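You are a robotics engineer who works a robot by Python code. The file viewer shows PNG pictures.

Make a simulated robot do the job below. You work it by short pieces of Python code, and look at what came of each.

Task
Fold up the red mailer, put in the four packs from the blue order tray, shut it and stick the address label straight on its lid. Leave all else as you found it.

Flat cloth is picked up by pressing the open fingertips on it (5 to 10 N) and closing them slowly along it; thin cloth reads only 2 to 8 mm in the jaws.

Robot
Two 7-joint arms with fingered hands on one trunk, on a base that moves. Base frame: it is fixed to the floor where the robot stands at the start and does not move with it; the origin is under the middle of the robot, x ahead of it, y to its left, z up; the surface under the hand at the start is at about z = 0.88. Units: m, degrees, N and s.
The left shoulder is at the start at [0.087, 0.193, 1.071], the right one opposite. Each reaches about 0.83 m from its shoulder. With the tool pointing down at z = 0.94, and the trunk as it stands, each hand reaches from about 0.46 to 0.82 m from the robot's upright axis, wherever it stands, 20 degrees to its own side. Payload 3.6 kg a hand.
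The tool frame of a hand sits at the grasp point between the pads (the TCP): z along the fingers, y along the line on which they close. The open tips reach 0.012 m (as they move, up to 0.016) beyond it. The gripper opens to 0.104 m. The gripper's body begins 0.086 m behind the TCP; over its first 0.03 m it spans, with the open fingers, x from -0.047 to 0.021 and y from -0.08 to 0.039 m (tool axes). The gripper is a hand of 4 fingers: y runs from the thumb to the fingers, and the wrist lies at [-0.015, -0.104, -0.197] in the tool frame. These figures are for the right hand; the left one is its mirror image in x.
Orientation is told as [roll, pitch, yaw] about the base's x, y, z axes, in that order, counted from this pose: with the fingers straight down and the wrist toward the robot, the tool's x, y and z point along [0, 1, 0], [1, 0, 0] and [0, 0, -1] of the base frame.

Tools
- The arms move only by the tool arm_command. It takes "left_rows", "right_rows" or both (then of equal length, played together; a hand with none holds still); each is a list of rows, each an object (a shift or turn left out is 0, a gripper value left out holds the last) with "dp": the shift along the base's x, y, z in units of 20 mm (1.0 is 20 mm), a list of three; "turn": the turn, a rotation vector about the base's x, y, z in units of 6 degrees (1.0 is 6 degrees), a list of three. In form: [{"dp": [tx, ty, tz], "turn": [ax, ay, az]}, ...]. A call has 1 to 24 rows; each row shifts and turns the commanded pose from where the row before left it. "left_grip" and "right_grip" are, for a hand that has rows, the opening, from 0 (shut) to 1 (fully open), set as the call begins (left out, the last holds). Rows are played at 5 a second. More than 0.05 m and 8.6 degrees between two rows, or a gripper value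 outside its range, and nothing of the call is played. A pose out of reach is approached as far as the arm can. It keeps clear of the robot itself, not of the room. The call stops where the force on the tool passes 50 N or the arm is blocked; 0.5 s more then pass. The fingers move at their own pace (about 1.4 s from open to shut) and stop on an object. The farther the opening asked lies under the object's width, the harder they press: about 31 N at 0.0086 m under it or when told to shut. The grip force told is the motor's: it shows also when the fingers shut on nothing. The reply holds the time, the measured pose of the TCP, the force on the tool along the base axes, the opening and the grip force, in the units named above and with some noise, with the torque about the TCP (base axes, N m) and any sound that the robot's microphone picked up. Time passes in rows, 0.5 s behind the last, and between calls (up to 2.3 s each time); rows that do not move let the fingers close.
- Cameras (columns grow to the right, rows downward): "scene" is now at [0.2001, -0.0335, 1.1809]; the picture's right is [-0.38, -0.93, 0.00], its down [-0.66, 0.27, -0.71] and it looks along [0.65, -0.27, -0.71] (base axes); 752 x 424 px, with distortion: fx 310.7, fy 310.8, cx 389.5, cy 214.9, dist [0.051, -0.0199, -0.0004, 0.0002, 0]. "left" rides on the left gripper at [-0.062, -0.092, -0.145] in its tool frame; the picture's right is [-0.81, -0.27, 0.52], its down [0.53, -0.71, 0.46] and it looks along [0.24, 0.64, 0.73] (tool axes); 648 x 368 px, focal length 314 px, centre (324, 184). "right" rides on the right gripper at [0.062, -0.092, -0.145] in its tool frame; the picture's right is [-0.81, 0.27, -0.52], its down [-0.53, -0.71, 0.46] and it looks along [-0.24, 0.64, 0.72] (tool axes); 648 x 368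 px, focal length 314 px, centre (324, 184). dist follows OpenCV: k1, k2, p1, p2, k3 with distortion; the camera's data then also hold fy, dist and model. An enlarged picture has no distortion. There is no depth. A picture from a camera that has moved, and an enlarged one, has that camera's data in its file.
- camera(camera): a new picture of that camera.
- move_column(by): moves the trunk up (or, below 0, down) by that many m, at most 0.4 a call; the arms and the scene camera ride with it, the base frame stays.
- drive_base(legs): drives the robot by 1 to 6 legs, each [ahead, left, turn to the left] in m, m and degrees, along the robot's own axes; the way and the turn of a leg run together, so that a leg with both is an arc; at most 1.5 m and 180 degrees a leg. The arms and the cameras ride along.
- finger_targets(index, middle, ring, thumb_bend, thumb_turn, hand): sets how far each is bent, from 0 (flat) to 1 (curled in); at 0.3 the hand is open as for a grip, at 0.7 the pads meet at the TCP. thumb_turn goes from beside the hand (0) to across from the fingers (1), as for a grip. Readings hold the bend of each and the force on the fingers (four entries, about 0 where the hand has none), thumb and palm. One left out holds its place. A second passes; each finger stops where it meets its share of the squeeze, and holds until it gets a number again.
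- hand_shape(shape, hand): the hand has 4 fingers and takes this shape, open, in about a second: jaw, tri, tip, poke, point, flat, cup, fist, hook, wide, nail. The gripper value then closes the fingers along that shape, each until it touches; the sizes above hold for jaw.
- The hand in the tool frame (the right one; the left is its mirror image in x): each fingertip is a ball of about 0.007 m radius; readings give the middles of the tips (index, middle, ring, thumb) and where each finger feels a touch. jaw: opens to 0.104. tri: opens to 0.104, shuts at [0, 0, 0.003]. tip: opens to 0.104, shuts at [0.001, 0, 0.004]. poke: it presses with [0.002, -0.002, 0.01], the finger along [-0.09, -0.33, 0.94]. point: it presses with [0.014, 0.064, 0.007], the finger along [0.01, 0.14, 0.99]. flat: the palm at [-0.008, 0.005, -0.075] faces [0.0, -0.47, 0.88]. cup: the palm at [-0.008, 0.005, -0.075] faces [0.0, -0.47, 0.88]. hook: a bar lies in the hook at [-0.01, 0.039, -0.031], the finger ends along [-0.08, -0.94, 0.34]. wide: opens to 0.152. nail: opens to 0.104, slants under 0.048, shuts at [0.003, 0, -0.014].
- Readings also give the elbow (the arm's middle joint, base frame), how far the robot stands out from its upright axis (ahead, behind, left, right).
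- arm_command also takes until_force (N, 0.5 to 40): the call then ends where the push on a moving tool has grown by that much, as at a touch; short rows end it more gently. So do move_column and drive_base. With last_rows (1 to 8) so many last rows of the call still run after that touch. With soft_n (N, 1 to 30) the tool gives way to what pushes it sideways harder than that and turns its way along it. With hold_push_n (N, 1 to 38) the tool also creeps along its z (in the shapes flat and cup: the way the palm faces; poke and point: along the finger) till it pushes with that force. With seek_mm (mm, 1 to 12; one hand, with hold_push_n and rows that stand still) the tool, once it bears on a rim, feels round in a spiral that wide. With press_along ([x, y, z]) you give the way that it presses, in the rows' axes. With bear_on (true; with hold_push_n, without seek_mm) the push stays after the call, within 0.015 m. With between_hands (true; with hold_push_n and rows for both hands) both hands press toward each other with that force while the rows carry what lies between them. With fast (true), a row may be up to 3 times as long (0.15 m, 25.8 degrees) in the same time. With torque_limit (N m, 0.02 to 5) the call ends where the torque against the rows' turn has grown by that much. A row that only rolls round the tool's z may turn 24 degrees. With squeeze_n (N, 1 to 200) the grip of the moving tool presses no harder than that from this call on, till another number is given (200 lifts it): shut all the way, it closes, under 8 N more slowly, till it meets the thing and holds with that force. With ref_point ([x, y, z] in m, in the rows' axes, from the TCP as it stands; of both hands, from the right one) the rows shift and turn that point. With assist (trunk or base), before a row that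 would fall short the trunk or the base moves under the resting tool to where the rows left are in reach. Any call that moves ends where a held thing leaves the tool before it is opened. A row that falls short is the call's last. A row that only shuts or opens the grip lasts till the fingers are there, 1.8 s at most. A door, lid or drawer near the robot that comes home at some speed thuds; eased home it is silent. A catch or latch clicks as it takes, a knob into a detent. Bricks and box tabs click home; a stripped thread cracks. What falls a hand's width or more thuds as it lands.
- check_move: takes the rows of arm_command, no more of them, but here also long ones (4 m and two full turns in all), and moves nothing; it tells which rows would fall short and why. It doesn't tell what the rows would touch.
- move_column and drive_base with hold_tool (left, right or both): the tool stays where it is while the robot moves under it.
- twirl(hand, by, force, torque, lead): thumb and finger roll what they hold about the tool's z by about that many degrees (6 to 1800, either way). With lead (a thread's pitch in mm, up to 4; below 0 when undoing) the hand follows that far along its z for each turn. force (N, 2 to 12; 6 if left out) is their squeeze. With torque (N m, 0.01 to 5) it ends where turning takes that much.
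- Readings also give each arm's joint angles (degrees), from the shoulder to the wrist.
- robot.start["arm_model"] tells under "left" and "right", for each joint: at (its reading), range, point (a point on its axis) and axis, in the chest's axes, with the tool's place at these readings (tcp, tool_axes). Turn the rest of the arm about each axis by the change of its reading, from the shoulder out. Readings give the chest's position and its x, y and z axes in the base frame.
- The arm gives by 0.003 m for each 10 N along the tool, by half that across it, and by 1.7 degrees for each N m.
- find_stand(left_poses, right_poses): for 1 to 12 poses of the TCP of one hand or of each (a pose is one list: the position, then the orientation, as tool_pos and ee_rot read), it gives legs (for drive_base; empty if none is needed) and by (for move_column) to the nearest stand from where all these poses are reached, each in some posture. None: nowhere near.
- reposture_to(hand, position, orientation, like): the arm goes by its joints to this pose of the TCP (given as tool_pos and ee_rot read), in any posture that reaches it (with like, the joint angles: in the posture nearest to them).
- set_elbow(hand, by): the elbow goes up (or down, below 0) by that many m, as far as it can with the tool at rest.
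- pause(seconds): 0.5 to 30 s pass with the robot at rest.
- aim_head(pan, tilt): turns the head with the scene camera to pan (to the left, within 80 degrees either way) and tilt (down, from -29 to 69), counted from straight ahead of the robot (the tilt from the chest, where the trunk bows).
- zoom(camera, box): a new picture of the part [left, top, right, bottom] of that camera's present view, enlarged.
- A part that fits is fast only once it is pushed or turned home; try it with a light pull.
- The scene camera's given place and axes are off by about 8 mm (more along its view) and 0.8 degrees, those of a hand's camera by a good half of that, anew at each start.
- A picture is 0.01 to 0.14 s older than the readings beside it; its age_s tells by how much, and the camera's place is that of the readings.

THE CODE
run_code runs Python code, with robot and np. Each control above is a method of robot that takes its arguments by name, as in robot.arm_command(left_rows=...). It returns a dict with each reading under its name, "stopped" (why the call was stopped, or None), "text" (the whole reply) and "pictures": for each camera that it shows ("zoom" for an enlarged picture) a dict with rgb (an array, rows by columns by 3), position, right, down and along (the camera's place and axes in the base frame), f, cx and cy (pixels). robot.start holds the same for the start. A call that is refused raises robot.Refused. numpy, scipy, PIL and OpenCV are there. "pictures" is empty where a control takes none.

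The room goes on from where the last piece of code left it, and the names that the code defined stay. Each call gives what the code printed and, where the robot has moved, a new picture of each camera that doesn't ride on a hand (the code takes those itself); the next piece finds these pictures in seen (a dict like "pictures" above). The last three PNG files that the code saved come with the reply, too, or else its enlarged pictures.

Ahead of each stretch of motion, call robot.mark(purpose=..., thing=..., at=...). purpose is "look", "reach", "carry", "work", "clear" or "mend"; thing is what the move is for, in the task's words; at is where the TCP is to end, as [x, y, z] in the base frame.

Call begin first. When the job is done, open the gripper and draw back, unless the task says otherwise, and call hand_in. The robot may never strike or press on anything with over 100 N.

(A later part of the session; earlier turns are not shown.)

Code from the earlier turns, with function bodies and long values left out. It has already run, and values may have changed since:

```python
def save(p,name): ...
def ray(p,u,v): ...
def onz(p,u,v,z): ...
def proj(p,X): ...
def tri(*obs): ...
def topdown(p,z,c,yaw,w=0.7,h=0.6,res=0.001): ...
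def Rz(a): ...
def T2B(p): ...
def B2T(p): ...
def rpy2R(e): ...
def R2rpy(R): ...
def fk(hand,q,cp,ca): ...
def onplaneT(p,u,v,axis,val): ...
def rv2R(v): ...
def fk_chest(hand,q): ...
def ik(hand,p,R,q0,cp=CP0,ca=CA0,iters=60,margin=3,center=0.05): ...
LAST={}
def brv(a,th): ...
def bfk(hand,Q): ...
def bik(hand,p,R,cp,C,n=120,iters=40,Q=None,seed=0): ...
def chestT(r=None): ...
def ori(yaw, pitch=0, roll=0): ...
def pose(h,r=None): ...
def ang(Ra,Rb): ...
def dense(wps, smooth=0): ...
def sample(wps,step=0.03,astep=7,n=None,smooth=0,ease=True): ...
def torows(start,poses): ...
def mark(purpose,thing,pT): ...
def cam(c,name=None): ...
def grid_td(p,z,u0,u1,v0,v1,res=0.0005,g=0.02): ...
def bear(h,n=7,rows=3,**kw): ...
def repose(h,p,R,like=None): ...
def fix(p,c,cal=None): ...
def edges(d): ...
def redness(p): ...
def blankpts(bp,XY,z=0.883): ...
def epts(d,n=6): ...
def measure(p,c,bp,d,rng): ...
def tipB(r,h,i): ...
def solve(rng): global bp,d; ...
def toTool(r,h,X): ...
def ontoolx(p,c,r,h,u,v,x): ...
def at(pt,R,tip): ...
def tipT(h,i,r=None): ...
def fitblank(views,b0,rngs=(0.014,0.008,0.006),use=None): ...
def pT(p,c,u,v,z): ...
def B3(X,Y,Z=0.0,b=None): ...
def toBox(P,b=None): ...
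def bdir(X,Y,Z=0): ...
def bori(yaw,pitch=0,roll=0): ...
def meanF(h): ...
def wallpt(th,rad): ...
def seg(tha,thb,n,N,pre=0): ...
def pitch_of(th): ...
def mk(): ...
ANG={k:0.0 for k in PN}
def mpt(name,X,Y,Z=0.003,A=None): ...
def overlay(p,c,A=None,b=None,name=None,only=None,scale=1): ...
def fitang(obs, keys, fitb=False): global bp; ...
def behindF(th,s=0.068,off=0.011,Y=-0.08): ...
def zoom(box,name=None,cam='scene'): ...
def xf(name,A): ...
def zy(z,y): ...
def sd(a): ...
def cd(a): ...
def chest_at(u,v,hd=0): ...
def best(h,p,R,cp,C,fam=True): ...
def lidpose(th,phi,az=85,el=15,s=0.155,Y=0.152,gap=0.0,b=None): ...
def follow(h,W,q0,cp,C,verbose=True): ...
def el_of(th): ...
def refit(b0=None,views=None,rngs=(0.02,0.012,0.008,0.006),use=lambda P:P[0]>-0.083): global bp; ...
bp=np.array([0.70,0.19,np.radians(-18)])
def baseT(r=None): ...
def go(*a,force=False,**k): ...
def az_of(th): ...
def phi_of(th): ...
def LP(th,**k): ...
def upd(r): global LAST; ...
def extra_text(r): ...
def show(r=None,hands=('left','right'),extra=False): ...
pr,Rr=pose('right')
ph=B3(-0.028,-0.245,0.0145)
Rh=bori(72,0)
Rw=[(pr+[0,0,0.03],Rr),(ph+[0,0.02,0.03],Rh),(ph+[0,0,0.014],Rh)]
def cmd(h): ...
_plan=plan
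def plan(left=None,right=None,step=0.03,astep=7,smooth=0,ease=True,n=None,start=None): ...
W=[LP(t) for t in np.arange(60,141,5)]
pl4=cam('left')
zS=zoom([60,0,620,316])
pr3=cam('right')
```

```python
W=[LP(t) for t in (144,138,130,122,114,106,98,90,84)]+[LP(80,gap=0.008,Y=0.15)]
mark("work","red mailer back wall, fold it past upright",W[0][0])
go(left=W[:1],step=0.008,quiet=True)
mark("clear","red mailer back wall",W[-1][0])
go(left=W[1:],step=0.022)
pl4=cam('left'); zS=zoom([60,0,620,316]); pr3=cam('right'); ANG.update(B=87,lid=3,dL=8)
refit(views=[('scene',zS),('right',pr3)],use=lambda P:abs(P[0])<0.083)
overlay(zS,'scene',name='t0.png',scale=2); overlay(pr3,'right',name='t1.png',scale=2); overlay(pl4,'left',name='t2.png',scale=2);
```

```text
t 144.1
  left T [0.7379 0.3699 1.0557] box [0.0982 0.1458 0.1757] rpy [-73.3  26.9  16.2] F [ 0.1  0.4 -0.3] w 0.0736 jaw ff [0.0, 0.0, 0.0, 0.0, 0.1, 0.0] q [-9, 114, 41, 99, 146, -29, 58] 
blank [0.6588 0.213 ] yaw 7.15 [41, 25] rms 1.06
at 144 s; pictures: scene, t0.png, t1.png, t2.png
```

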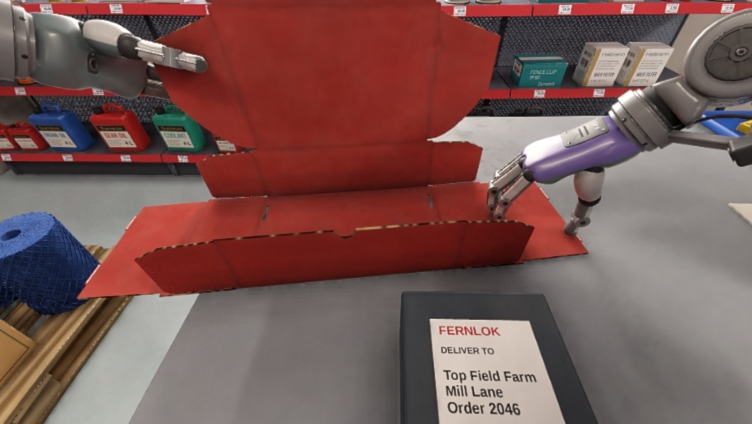

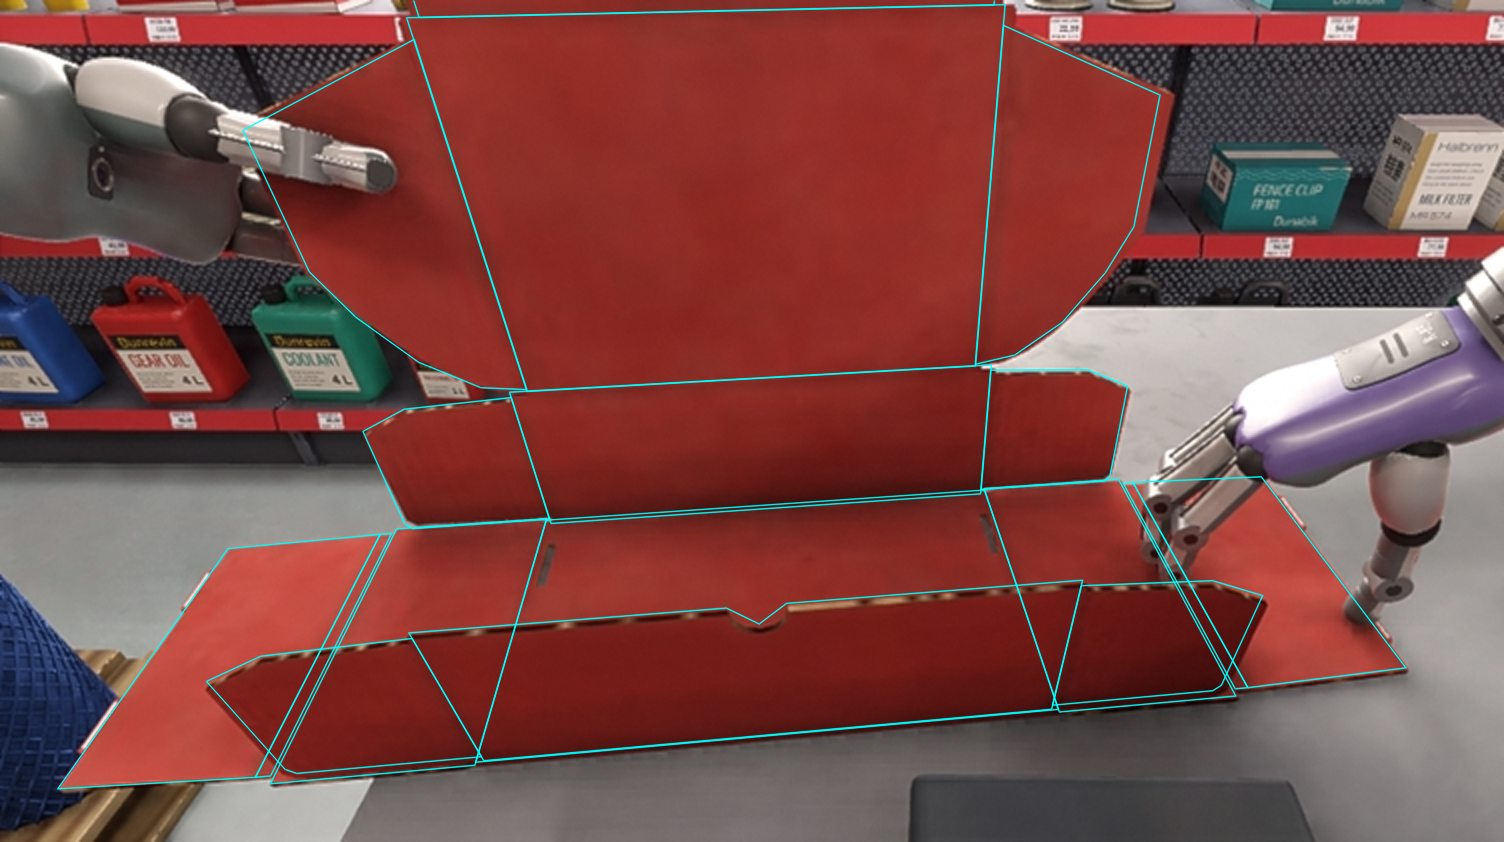

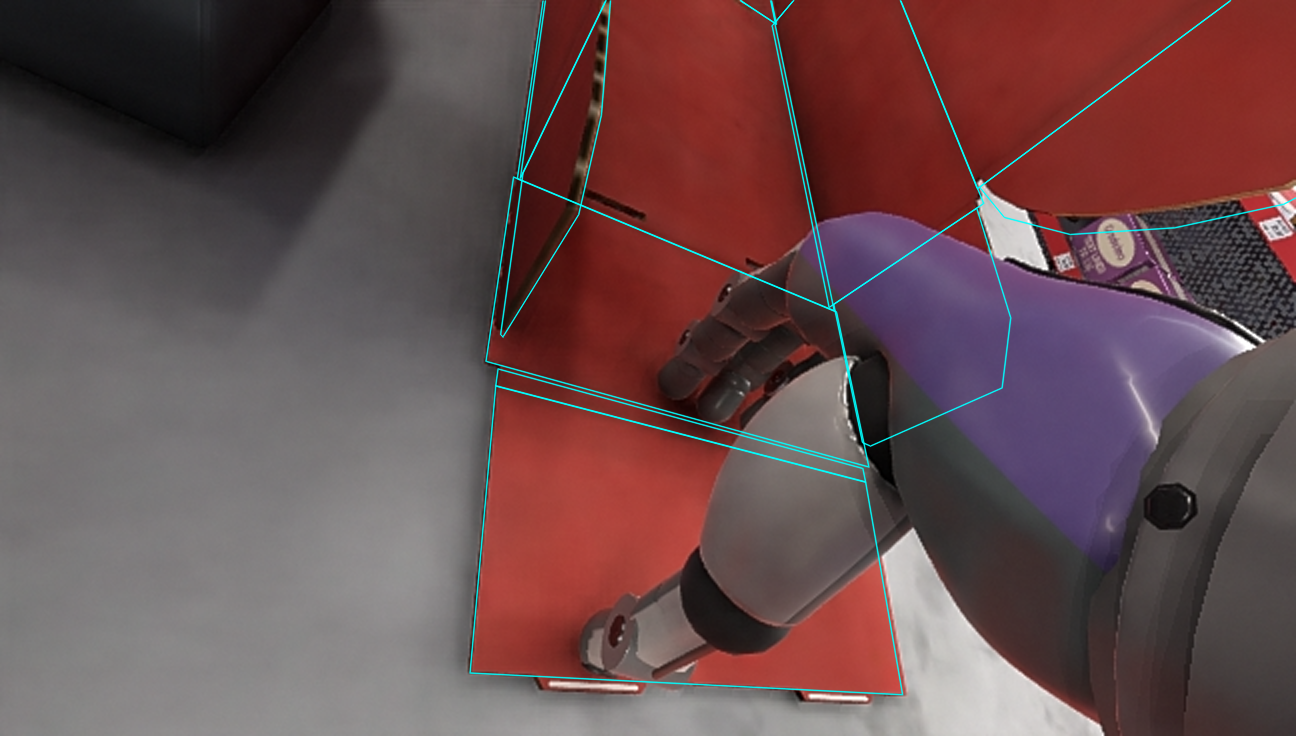

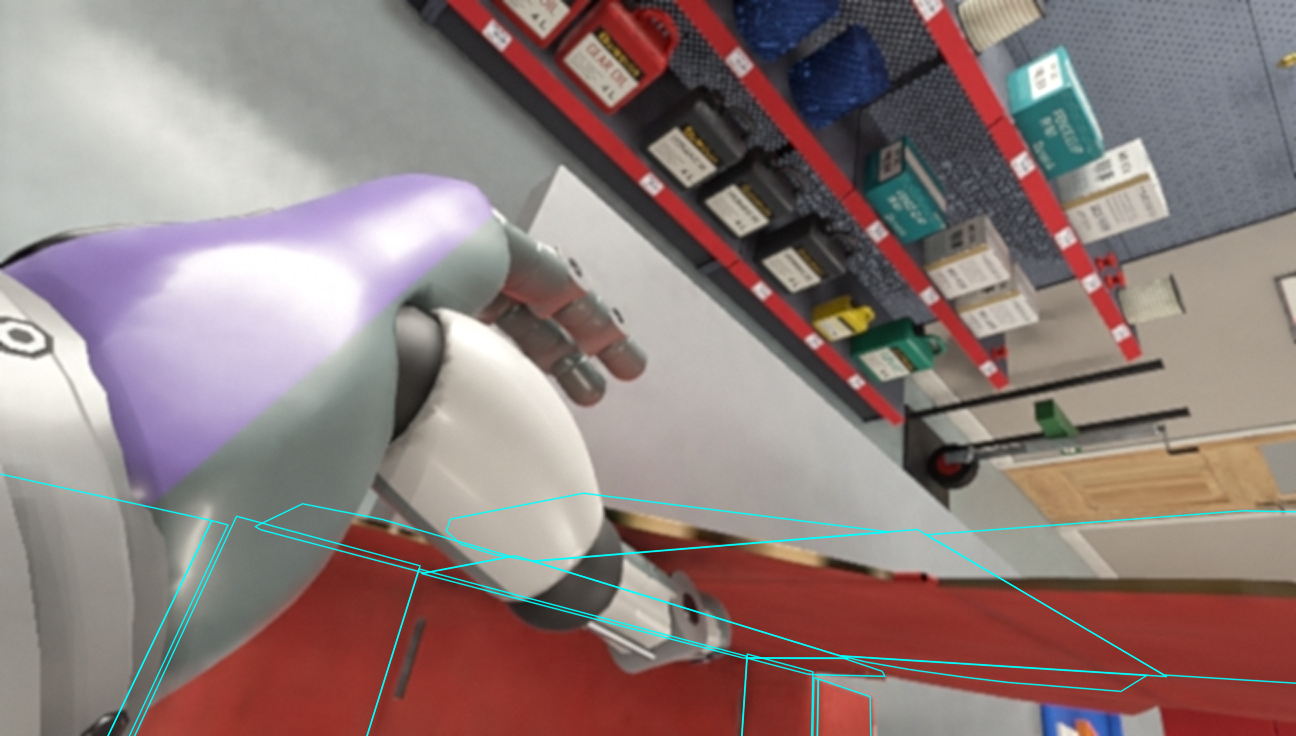

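```python
ANG.update(B=87.5,lid=6,dL=3)
def side_ori(h,az=90,el=45):
    s=-1 if h=='left' else 1
    return Rz(np.degrees(bp[2]))@zy([cd(az)*cd(el),s*sd(az)*cd(el),-sd(el)],[1,0,0])
IDX=np.array([-0.006,0.036,0.004]); THB=np.array([0,-0.037,0.003])
Re=side_ori('left')
pl,Rl=pose('left'); pr,Rr=pose('right'); ph=B3(-0.015,-0.06,0.0145); Rh=bori(68,0)
L=[(B3(0.09,0.225,0.17),Rl),at(B3(0.098,0.225,0.06),Re,IDX),at(B3(0.098,0.215,0.052),Re,IDX)]
Rw=[(pr+[0,0,0.028],Rr),(ph+[0,-0.02,0.028],Rh),(ph+[0,0,0.008],Rh)]
mark("reach","red mailer back-left corner flap",L[-1][0])
go(left=L,right=Rw,smooth=0.015,step=0.028,left_grip=0.56)
go(right=[(ph-[0,0,0.01],Rh)],step=0.003,ease=False,until_force=4,quiet=True)
bear('right',20,rows=4); show(hands=['left'],extra=True)
zS=zoom([60,0,620,316]); refit(views=[('scene',zS)],use=lambda P:abs(P[0])<0.083); overlay(zS,'scene',name='t0.png',scale=2);
```

```text
t 147.4
  left T [0.694  0.4405 0.9317] box [0.0633 0.2213 0.0517] rpy [-44.9   0.4   7.2] F [-0.4  0.5 -0.2] w 0.0581 jaw ff [0.1, 0.0, 0.0, 0.1, 0.0, 0.1] q [-11, 101, 36, 105, 122, -27, 26] 
  right T [0.653  0.1494 0.9006] box [-0.0137 -0.0624  0.0206] rpy [ 0.5  0.4 75.1] F [-0.9 -0.2  0. ] w 0.0736 jaw ff [0.0, 0.1, 0.1, 0.1, 0.1, 0.0] q [110, 35, -68, 103, 89, -70, -10] 
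   STOP: stopped in row 4 (right hand): the force on the tool changed by as much as was asked; the commanded pose now lies on the row's line, as far along as the tool got
t 150.1
  right T [0.6515 0.1524 0.8936] box [-0.0148 -0.0593  0.0136] rpy [ 0.  -0.4 74.8] F [ 0.4 -0.5 15.1] w 0.0726 jaw ff [1.9, 8.4, 0.0, 0.0, 10.5, 0.1] q [109, 35, -68, 103, 87, -69, -10] BEARS
     touch(box) [[-0.006, -0.012, 0.004], [0.011, -0.023, 0.002], None, [-0.038, -0.104, 0.002]]
     bend [0.42, 0.43, 0.42, 0.42, 0.99] tips [[0.006, 0.044, 0.0049], [-0.0113, 0.0433, 0.0025], [-0.0275, 0.0439, 0.0005], [-0.0001, -0.0449, 0.0028]]
t 150.1
  left T [0.6929 0.4392 0.932 ] box [0.062  0.2202 0.052 ] rpy [-45.    0.3   7.2] F [ 0.2  0.2 -0.2] w 0.0581 jaw ff [0.1, 0.0, 0.0, 0.1, 0.1, 0.1] q [-11, 101, 36, 105, 122, -27, 26] 
     bend [0.48, 0.48, 0.47, 0.47, 1.0] tips [[-0.0058, 0.0358, 0.0046], [0.0109, 0.0364, 0.0042], [0.0268, 0.0366, 0.0004], [-0.0003, -0.0374, 0.0028]]
blank [0.6582 0.213 ] yaw 7.11 [52] rms 0.35
at 150 s; pictures: scene, t0.png
```

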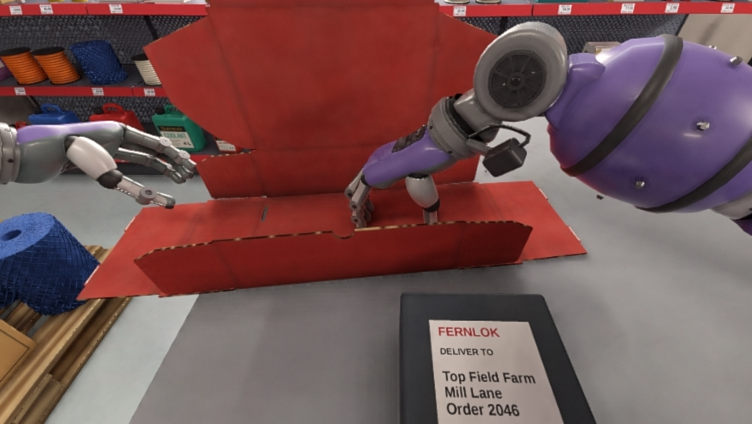

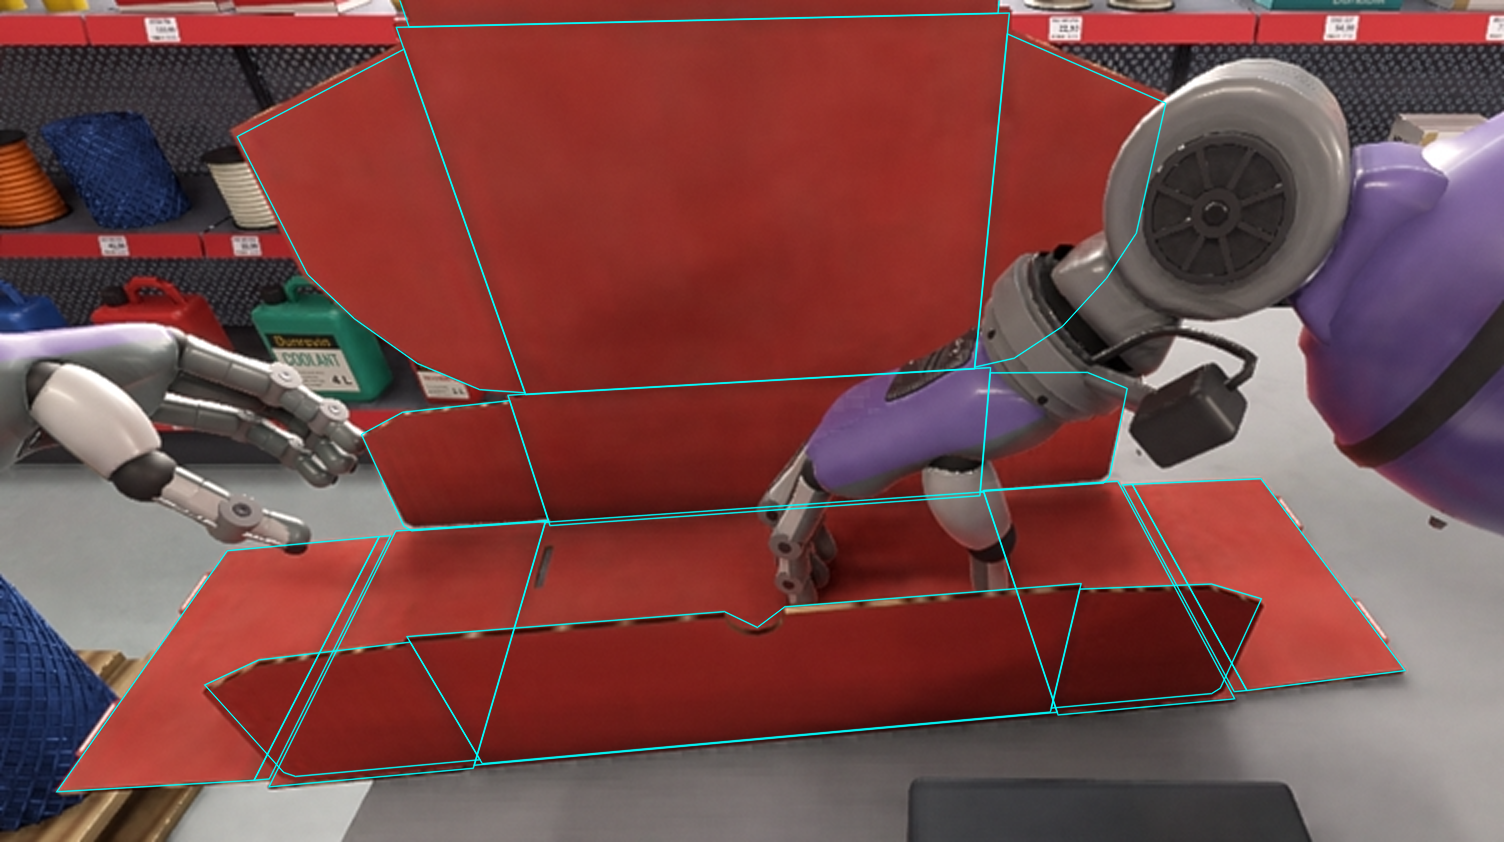

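```python
def earpt(e,dist,front,s,z=0.05,off=0.0095):
    t=-1 if front else 1
    return B3(t*(0.0815-dist*sd(e)+off*cd(e)),s*(0.123+dist*cd(e)+off*sd(e)),z)
Re=side_ori('left')
W=[at(B3(0.099,0.186,0.05),Re,IDX)]+[at(earpt(e,dd,False,1),Re,IDX) for e,dd in ((0,.06),(15,.06),(30,.06),(45,.058),(60,.055),(75,.05),(90,.047),(103,.047),(115,.047))]
mark("work","red mailer back-left corner flap, fold it in",W[-1][0])
go(left=W,step=0.014)
pl4=cam('left'); ANG['eBL']=113; overlay(pl4,'left',name='t2.png',scale=2); zS=zoom([100,100,420,280]); overlay(zS,'scene',name='t0.png',scale=2);
```

```text
t 152.9
  left T [0.6444 0.3404 0.9337] box [0.0022 0.1281 0.0537] rpy [-44.6  -0.6   8.5] F [ 7.3 15.2  5.1] w 0.0595 jaw ff [7.6, 7.4, 0.6, 0.0, 0.0, 0.0] q [-4, 104, 28, 128, 69, -22, 86] 
     touch(box) [[0.036, 0.12, 0.053], [0.037, 0.132, 0.04], [0.031, 0.146, 0.033], None]
at 153 s; pictures: scene, t2.png, t0.png
```

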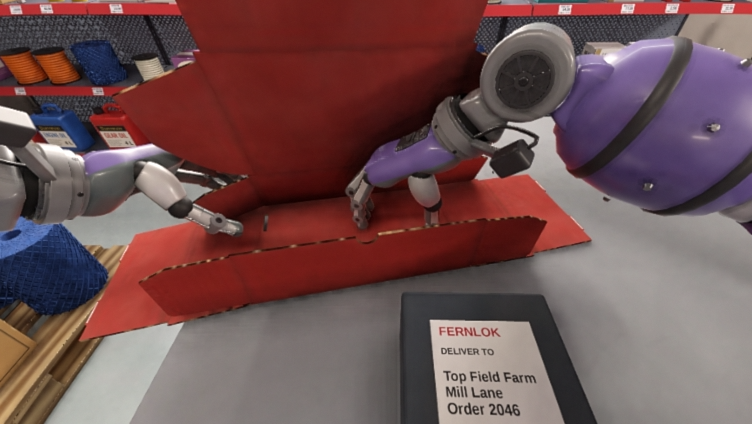

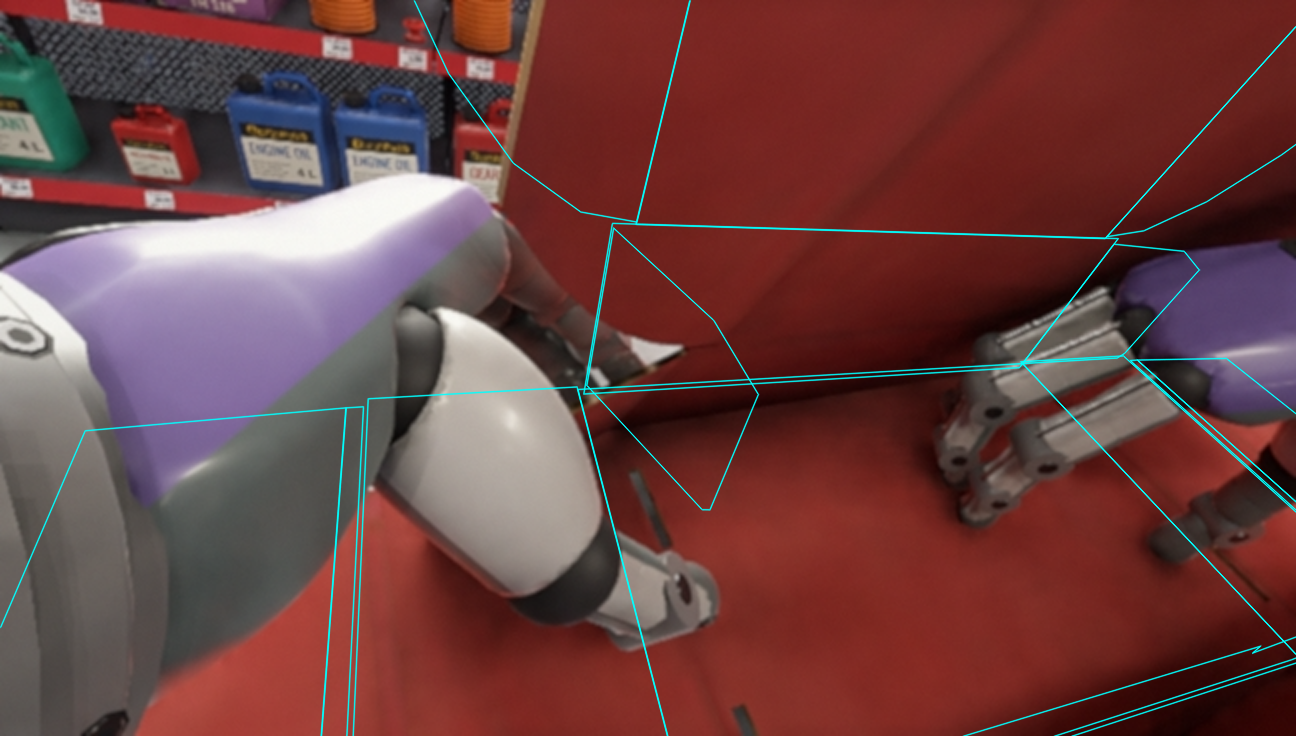

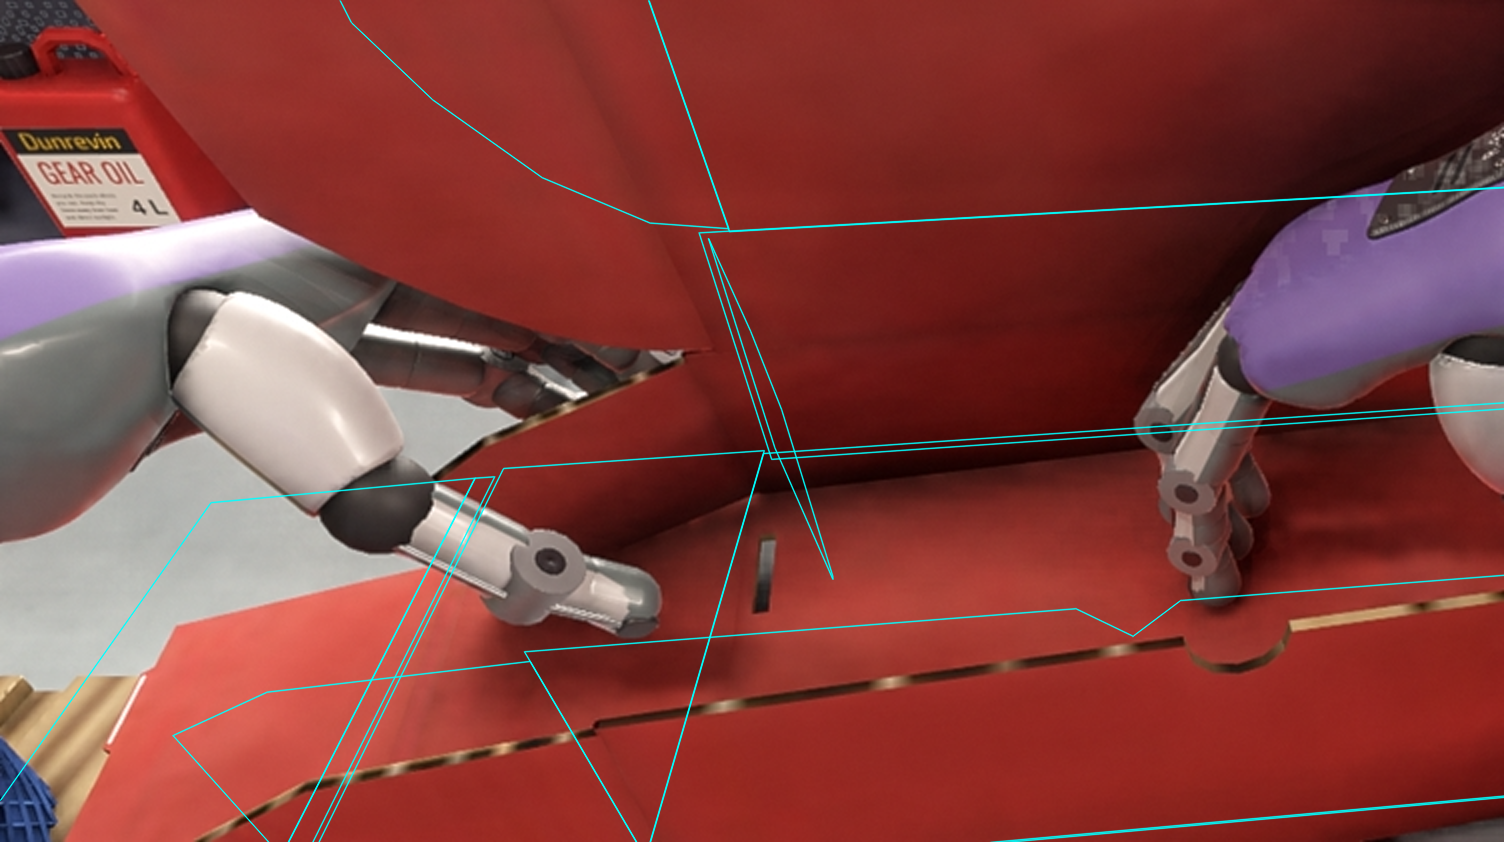

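```python
W=[at(earpt(e,dd,False,1),Re,IDX) for e,dd in ((90,.047),(60,.055),(30,.06),(10,.064))]+[at(B3(0.09,0.215,0.05),Re,IDX)]
mark("mend","red mailer back-left corner flap, back off",W[-1][0])
go(left=W,step=0.016)
pl4=cam('left'); zS=zoom([60,0,620,316]); pr3=cam('right')
fitang([(seen['scene'],'scene','iR',-.0758,-.2927,.003,591,240),(seen['scene'],'scene','iR',.0758,-.2927,.003,529,175)],[],fitb=True)
refit(views=[('scene',zS)],use=lambda P:abs(P[0])<0.083 and P[1]<0)
ANG['eBL']=15
overlay(zS,'scene',name='t0.png',scale=2); overlay(pr3,'right',name='t1.png',scale=2); overlay(pl4,'left',name='t2.png',scale=2);
```

```text
t 156.0
  left T [0.6834 0.4314 0.9227] box [0.052  0.2135 0.0427] rpy [-45.4   0.6   5.9] F [ 0.6 -0.2  0. ] w 0.0576 jaw ff [0.1, 0.0, 0.1, 0.0, 0.0, 0.1] q [-10, 101, 34, 106, 124, -26, 24] 
blank [0.6525 0.2014] 12.15
{} res [ 0.1  0.5 -0.1 -0.9]
blank [0.6465 0.1974] yaw 14.28 [29] rms 0.39
at 156 s; pictures: scene, t0.png, t1.png, t2.png
```

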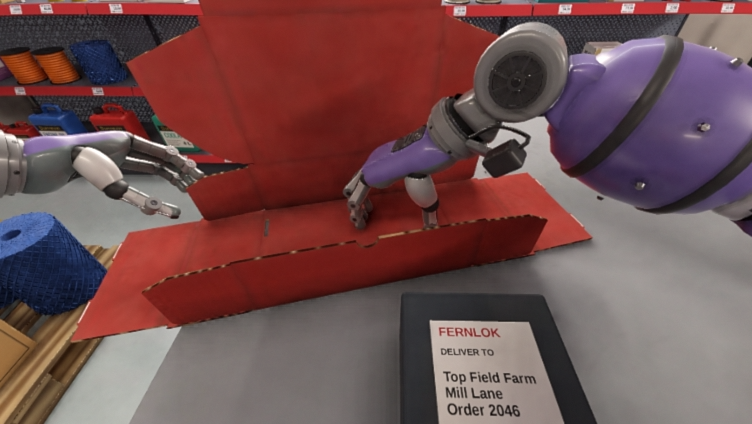

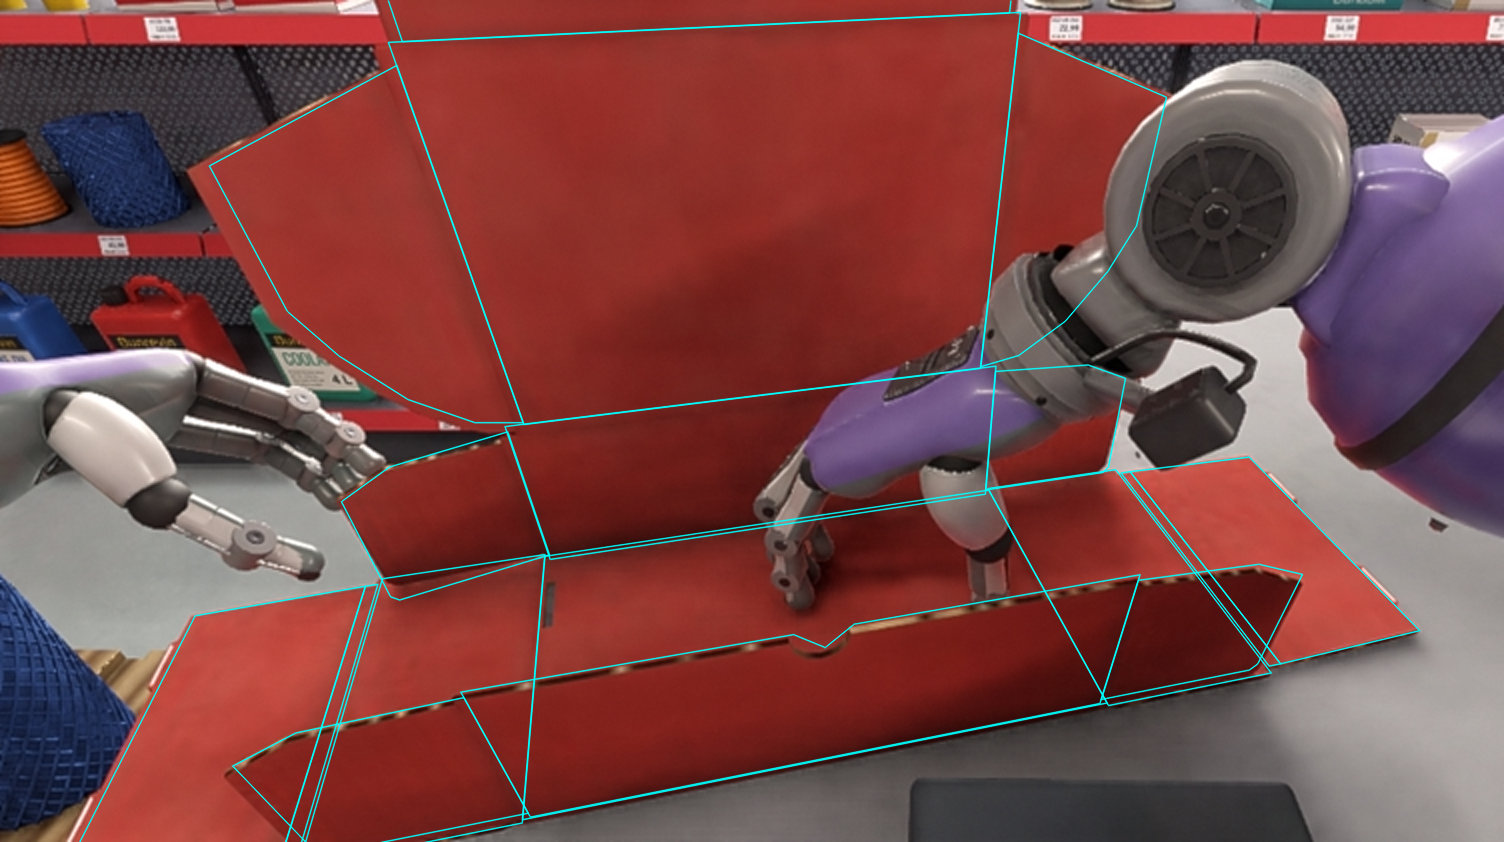

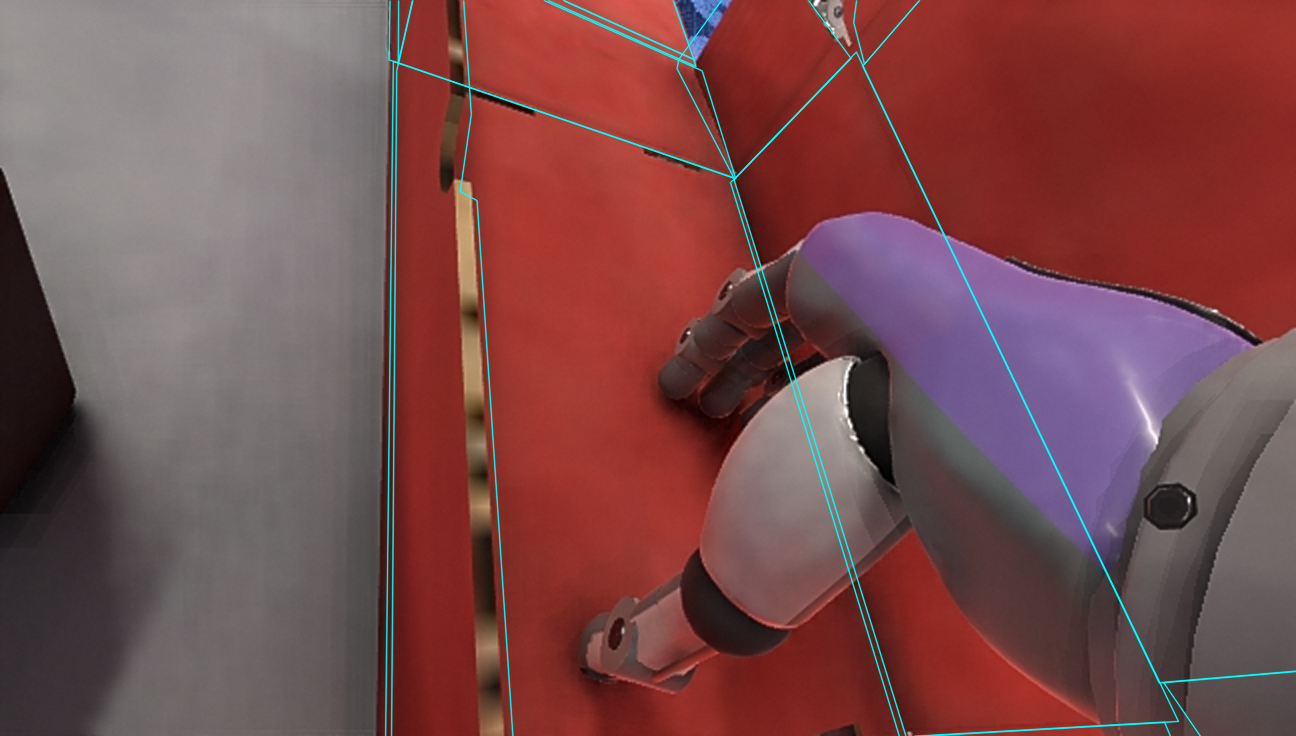

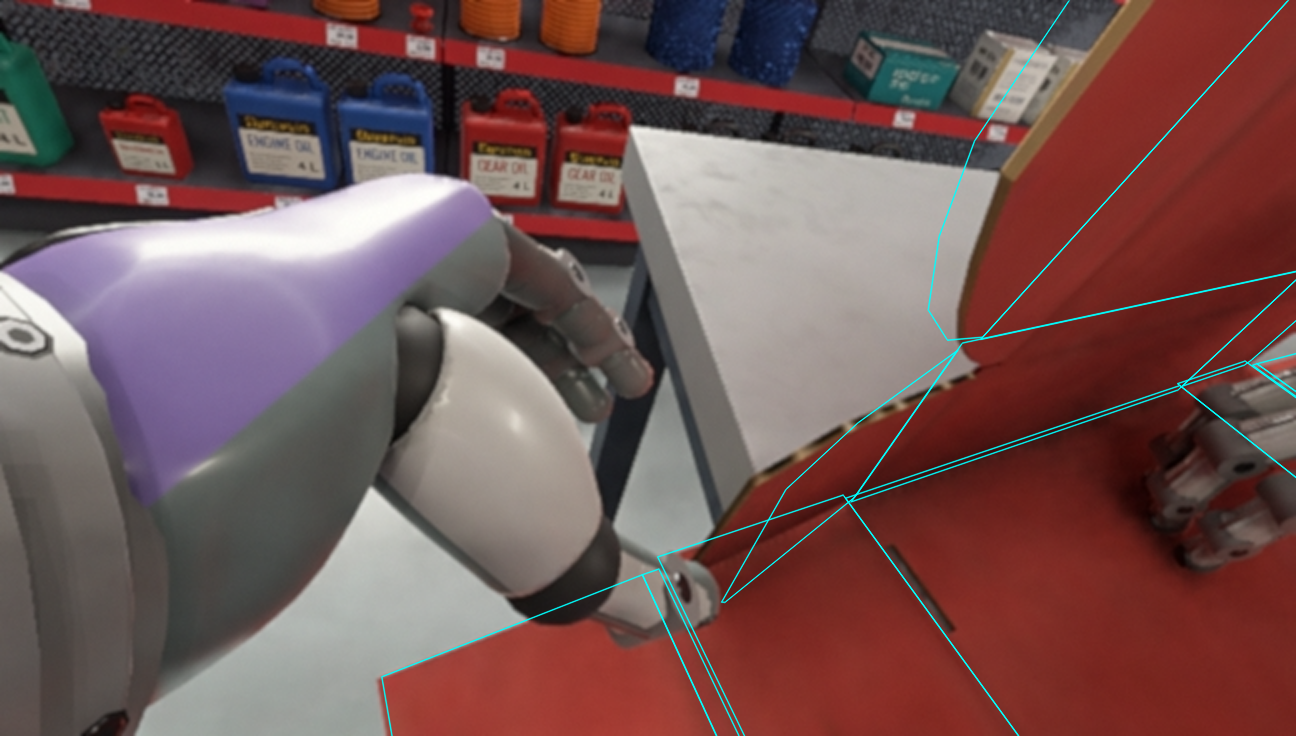

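```python
ANG.update(eBL=4,B=92)
refit(views=[('scene',zS),('left',pl4)],use=lambda P:abs(P[0])<0.083)
fitang([(pl4,'left','eBL',.146,.2,.0015,378,238),(pl4,'left','eBL',.16,.123,.0015,488,186),(pl4,'left','dL',.232,.186,.0015,503,89),(zS,'scene','dL',.288,.186,.003,95,85),(zS,'scene','dR',.288,-.186,.003,586,50),(zS,'scene','lid',.322,.1145,.003,188,21)],['B','lid','eBL','dL'])
show()
for ub in (0.145,0.1,0.065):
    cp,C=chest_at(ub,0.156); print(ub)
    Re=side_ori('left',90,55)
    for nm,(p,R) in dict(back=at(B3(0.095,0.183,0.014),Re,IDX),front=at(B3(-0.097,0.183,0.014),Re,THB),inn=at(B3(-0.036,0.083,0.014),Re,THB)).items(): print('  L',nm,best('left',p,R,cp,C))
    Re=side_ori('right',90,55)
    for nm,(p,R) in dict(back=at(B3(0.095,-0.183,0.014),Re,IDX),front=at(B3(-0.097,-0.183,0.014),Re,THB),hold=(B3(0.035,-0.06,0.0145),bori(80))).items(): print('  R',nm,best('right',p,R,cp,C))
```

```text
blank [0.646  0.1984] yaw 14.29 [46, 10] rms 0.97
{'B': np.float64(95.4), 'lid': np.float64(-2.9), 'eBL': np.float64(4.4), 'dL': np.float64(4.0)} res [ 0.4 -0.2 -0.1  0.5  2.8 -4.   1.9  1.8  0.5  0.8  1.2  1.9]
t 156.0
  left T [0.6834 0.4314 0.9227] box [0.0937 0.2165 0.0427] rpy [-45.4   0.6   5.9] F [ 0.6 -0.2  0. ] w 0.0576 jaw ff [0.1, 0.0, 0.1, 0.0, 0.0, 0.1] q [-10, 101, 34, 106, 124, -26, 24] 
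  right T [0.6522 0.1539 0.8944] box [-0.005  -0.0446  0.0144] rpy [-0.1 -0.6 74.8] F [ 2.4  4.3 18.3] w 0.0751 jaw ff [0.0, 11.0, 0.1, 0.1, 7.4, 0.1] q [109, 35, -68, 103, 87, -69, -10] BEARS
     touch(box) [None, [0.026, -0.009, 0.003], None, [-0.033, -0.087, 0.003]]
0.145
  L back 18 [146 84 -118 125 66 -38 78] el1.08 / 18 [145 84 -116 125 -113 38 -101] el1.08
  L front --
  L inn  5 [157 65 -132 139 40 -45 122] el1.14 /  5 [161 63 -136 139 -140 44 -54] el1.15
  R back 50 [108 52 -71 94 93 -49 33] el1.02 / 25 [110 53 -73 94 -85 48 -146] el1.03
  R front 23 [-4 121 22 120 128 -13 18] el1.19 / 23 [113 74 -81 120 -87 40 -139] el1.05
  R hold 43 [118 28 -77 81 108 -72 -44] el1.05 / 39 [125 29 -87 81 -63 66 132] el1.08
0.1
  L back 28 [134 77 -105 116 70 -37 74] el1.08 / 28 [138 77 -110 116 -109 36 -104] el1.08
  L front  2 [167 -20 137 142 -58 -78 -95] el1.26 /  2 [40 98 -15 142 -126 37 -82] el1.11
  L inn 14 [150 61 -124 129 45 -43 116] el1.13 / 14 [125 65 -96 129 -131 51 -74] el1.07
  R back 56 [113 46 -76 80 100 -48 24] el1.03 / 17 [101 42 -55 80 -91 58 -154] el0.99
  R front 34 [93 64 -55 110 90 -52 36] el1.00 / 28 [100 66 -64 110 -87 48 -144] el1.02
  R hold 44 [124 22 -86 65 118 -71 -55] el1.07 / 43 [124 22 -85 65 -62 71 124] el1.07
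0.065
  L back 36 [95 70 -59 108 69 -48 65] el1.02 / 36 [132 72 -104 108 -106 35 -108] el1.08
  L front  8 [159 85 -131 135 57 -42 91] el1.08 /  8 [136 86 -106 135 -122 43 -90] el1.07
  L inn 22 [146 58 -120 121 49 -40 111] el1.13 / 22 [126 61 -96 121 -128 49 -78] el1.07
  R back 51 [119 40 -83 67 110 -47 15] el1.05 / 10 [102 34 -51 67 -92 62 -161] el0.99
  R front 43 [97 59 -58 101 91 -53 31] el1.00 / 24 [98 59 -59 101 -87 52 -148] el1.01
  R hold 38 [126 14 -90 47 124 -74 -65] el1.08 / 38 [126 14 -91 47 -54 74 114] el1.08
at 156 s; pictures: none, as the robot has not moved
```

```python
b,h=baseT(); print(b,h)
def leg_to(u,v,hd):
    b,h=baseT(); dw=np.array([u-b[0],v-b[1],0]); dl=Rz(-(h+hd)/2)@dw
    dth=np.radians(hd-h); k=1 if abs(dth)<1e-3 else (dth/2)/np.sin(dth/2)
    return [float(dl[0]*k),float(dl[1]*k),float(hd-h)]
mark("mend","red mailer, face it again",pose('right')[0])
r=upd(robot.drive_base(legs=[leg_to(0.08,0.105,10)],hold_tool='both')); show(); print(baseT())
zS=zoom([100,0,660,316]); pl4=cam('left')
refit(views=[('scene',zS),('left',pl4)],use=lambda P:abs(P[0])<0.083); overlay(zS,'scene',name='t0.png',scale=2);
```

```text
[0.14498588 0.15604943] 0.1999999999999993
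t 158.5
  left T [0.6826 0.4312 0.9232] box [0.0929 0.2165 0.0432] rpy [-45.3   0.7   5.6] F [-0.1  0.4 -0.3] w 0.0576 jaw ff [0.1, 0.0, 0.1, 0.1, 0.1, 0.1] q [-40, 126, 58, 75, 153, -34, -2] 
  right T [0.6506 0.1528 0.8949] box [-0.0068 -0.0453  0.0149] rpy [ 0.1 -0.6 75.2] F [-1.3  2.7 19.9] w 0.0717 jaw ff [0.0, 12.2, 0.0, 0.0, 7.7, 0.1] q [109, 36, -66, 92, 87, -69, -14] BEARS
     touch(box) [None, [0.022, -0.012, 0.003], None, [-0.033, -0.088, 0.003]]
(array([0.0780571 , 0.10303077]), 9.899999999999999)
blank [0.6464 0.1978] yaw 14.25 [53, 10] rms 0.98
at 159 s; pictures: scene, t0.png
```

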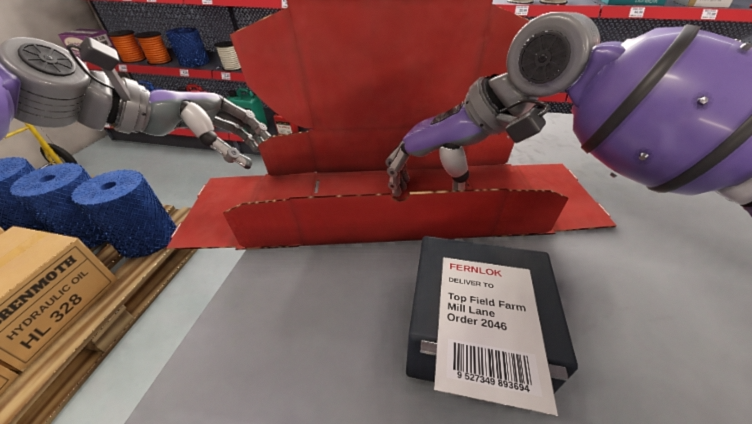

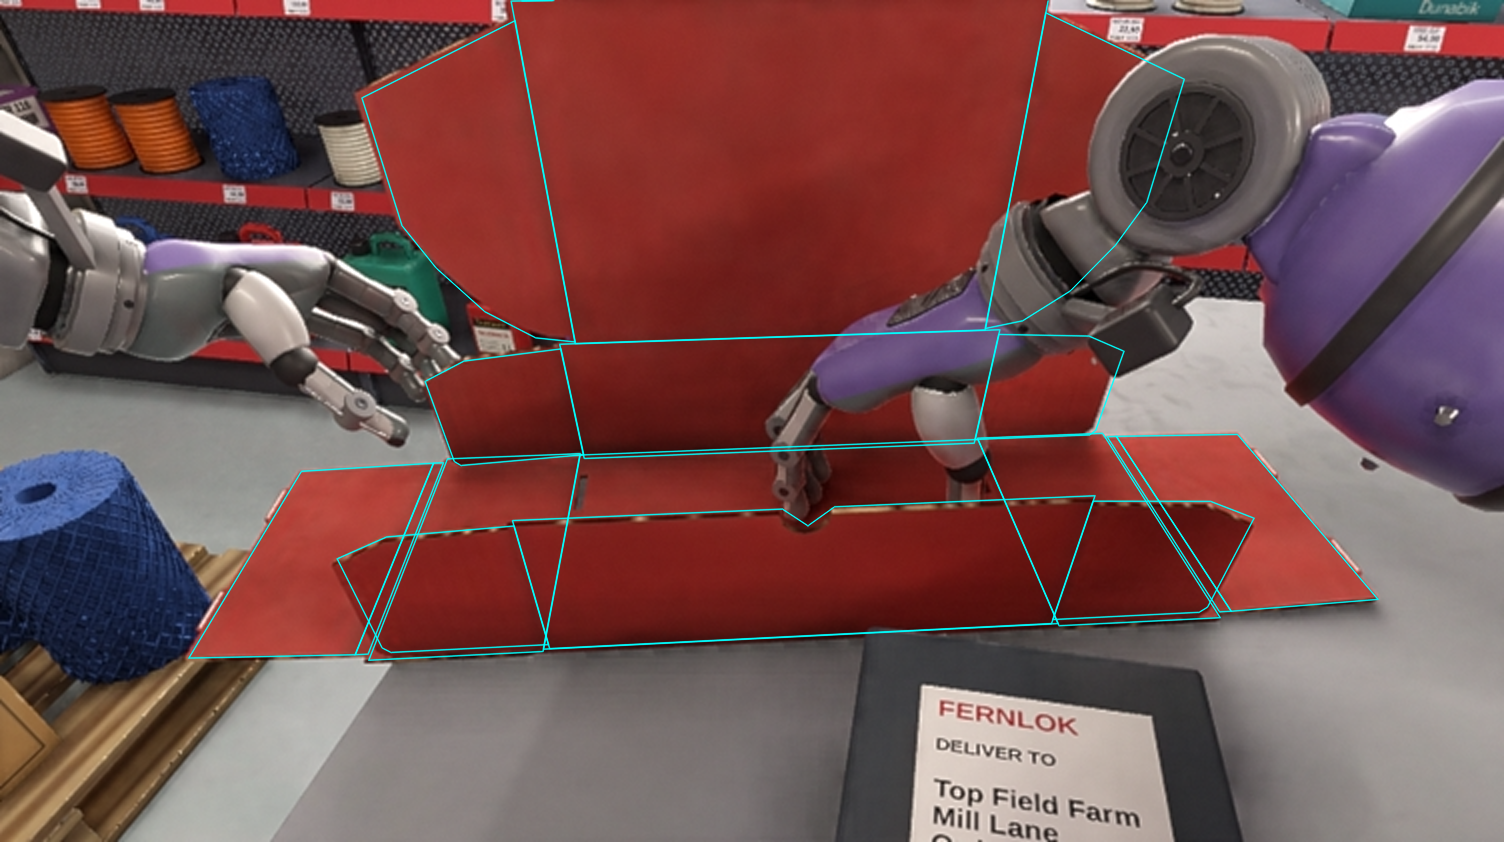

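```python
def touchdown(h,p,R,N,rows=4):
    go(**{h:[(np.array(p)-[0,0,0.01],R)]},step=0.003,ease=False,until_force=4,quiet=True)
    return bear(h,N,rows=rows)
pr,Rr=pose('right'); ph=B3(0.028,-0.06,0.0145); Rh=bori(80,0)
Re=side_ori('left',90,45)
Rw=[(pr+[0,0,0.012],Rr),(ph+[0,0,0.012],Rh),(ph+[0,0,0.006],Rh)]
L=[at(B3(0.102,0.215,0.04),Re,IDX)]
mark("mend","red mailer floor panel and back wall, hold and prop them",ph)
go(left=L,right=Rw,smooth=0.005,step=0.012,astep=5)
touchdown('right',ph,Rh,22)
zS=zoom([100,0,660,316]); pl4=cam('left')
refit(views=[('scene',zS),('left',pl4)],use=lambda P:abs(P[0])<0.083)
ANG.update(B=88,lid=0); overlay(zS,'scene',name='t0.png',scale=2); overlay(pl4,'left',name='t2.png',scale=2);
```

```text
t 160.8
  left T [0.6547 0.4291 0.9184] box [0.065  0.2221 0.0384] rpy [-45.    0.2  14.5] F [ 0.1 -0.2  1.1] w 0.0577 jaw ff [0.0, 0.0, 0.0, 0.1, 0.1, 0.0] q [-29, 120, 48, 92, 136, -20, 19] 
  right T [0.6883 0.1449 0.8968] box [ 0.0276 -0.0616  0.0168] rpy [ 0.3  0.8 93.6] F [ 1.2 -0.2  0.3] w 0.0714 jaw ff [0.0, 0.0, 0.0, 0.0, 0.0, 0.0] q [112, 27, -64, 69, 98, -80, -46] 
   STOP: stopped in row 4 (right hand): the force on the tool changed by as much as was asked; the commanded pose now lies on the row's line, as far along as the tool got
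t 163.3
  right T [0.6892 0.1461 0.8952] box [ 0.0287 -0.0606  0.0152] rpy [-0.4 -0.4 93.9] F [ 1.   0.1 15.9] w 0.0719 jaw ff [7.9, 5.6, 0.0, 0.0, 8.0, 0.0] q [111, 28, -63, 69, 98, -79, -47] BEARS
     touch(box) [[0.027, -0.012, 0.004], [0.044, -0.02, 0.005], None, [0.016, -0.108, 0.004]]
     bend [0.42, 0.43, 0.42, 0.43, 0.99] tips [[0.0057, 0.0439, 0.0042], [-0.0117, 0.0432, 0.0029], [-0.0275, 0.0439, 0.0005], [0.0007, -0.0445, 0.0023]]
blank [0.6458 0.1989] yaw 14.29 [47, 8] rms 1.01
at 163 s; pictures: scene, t0.png, t2.png
```

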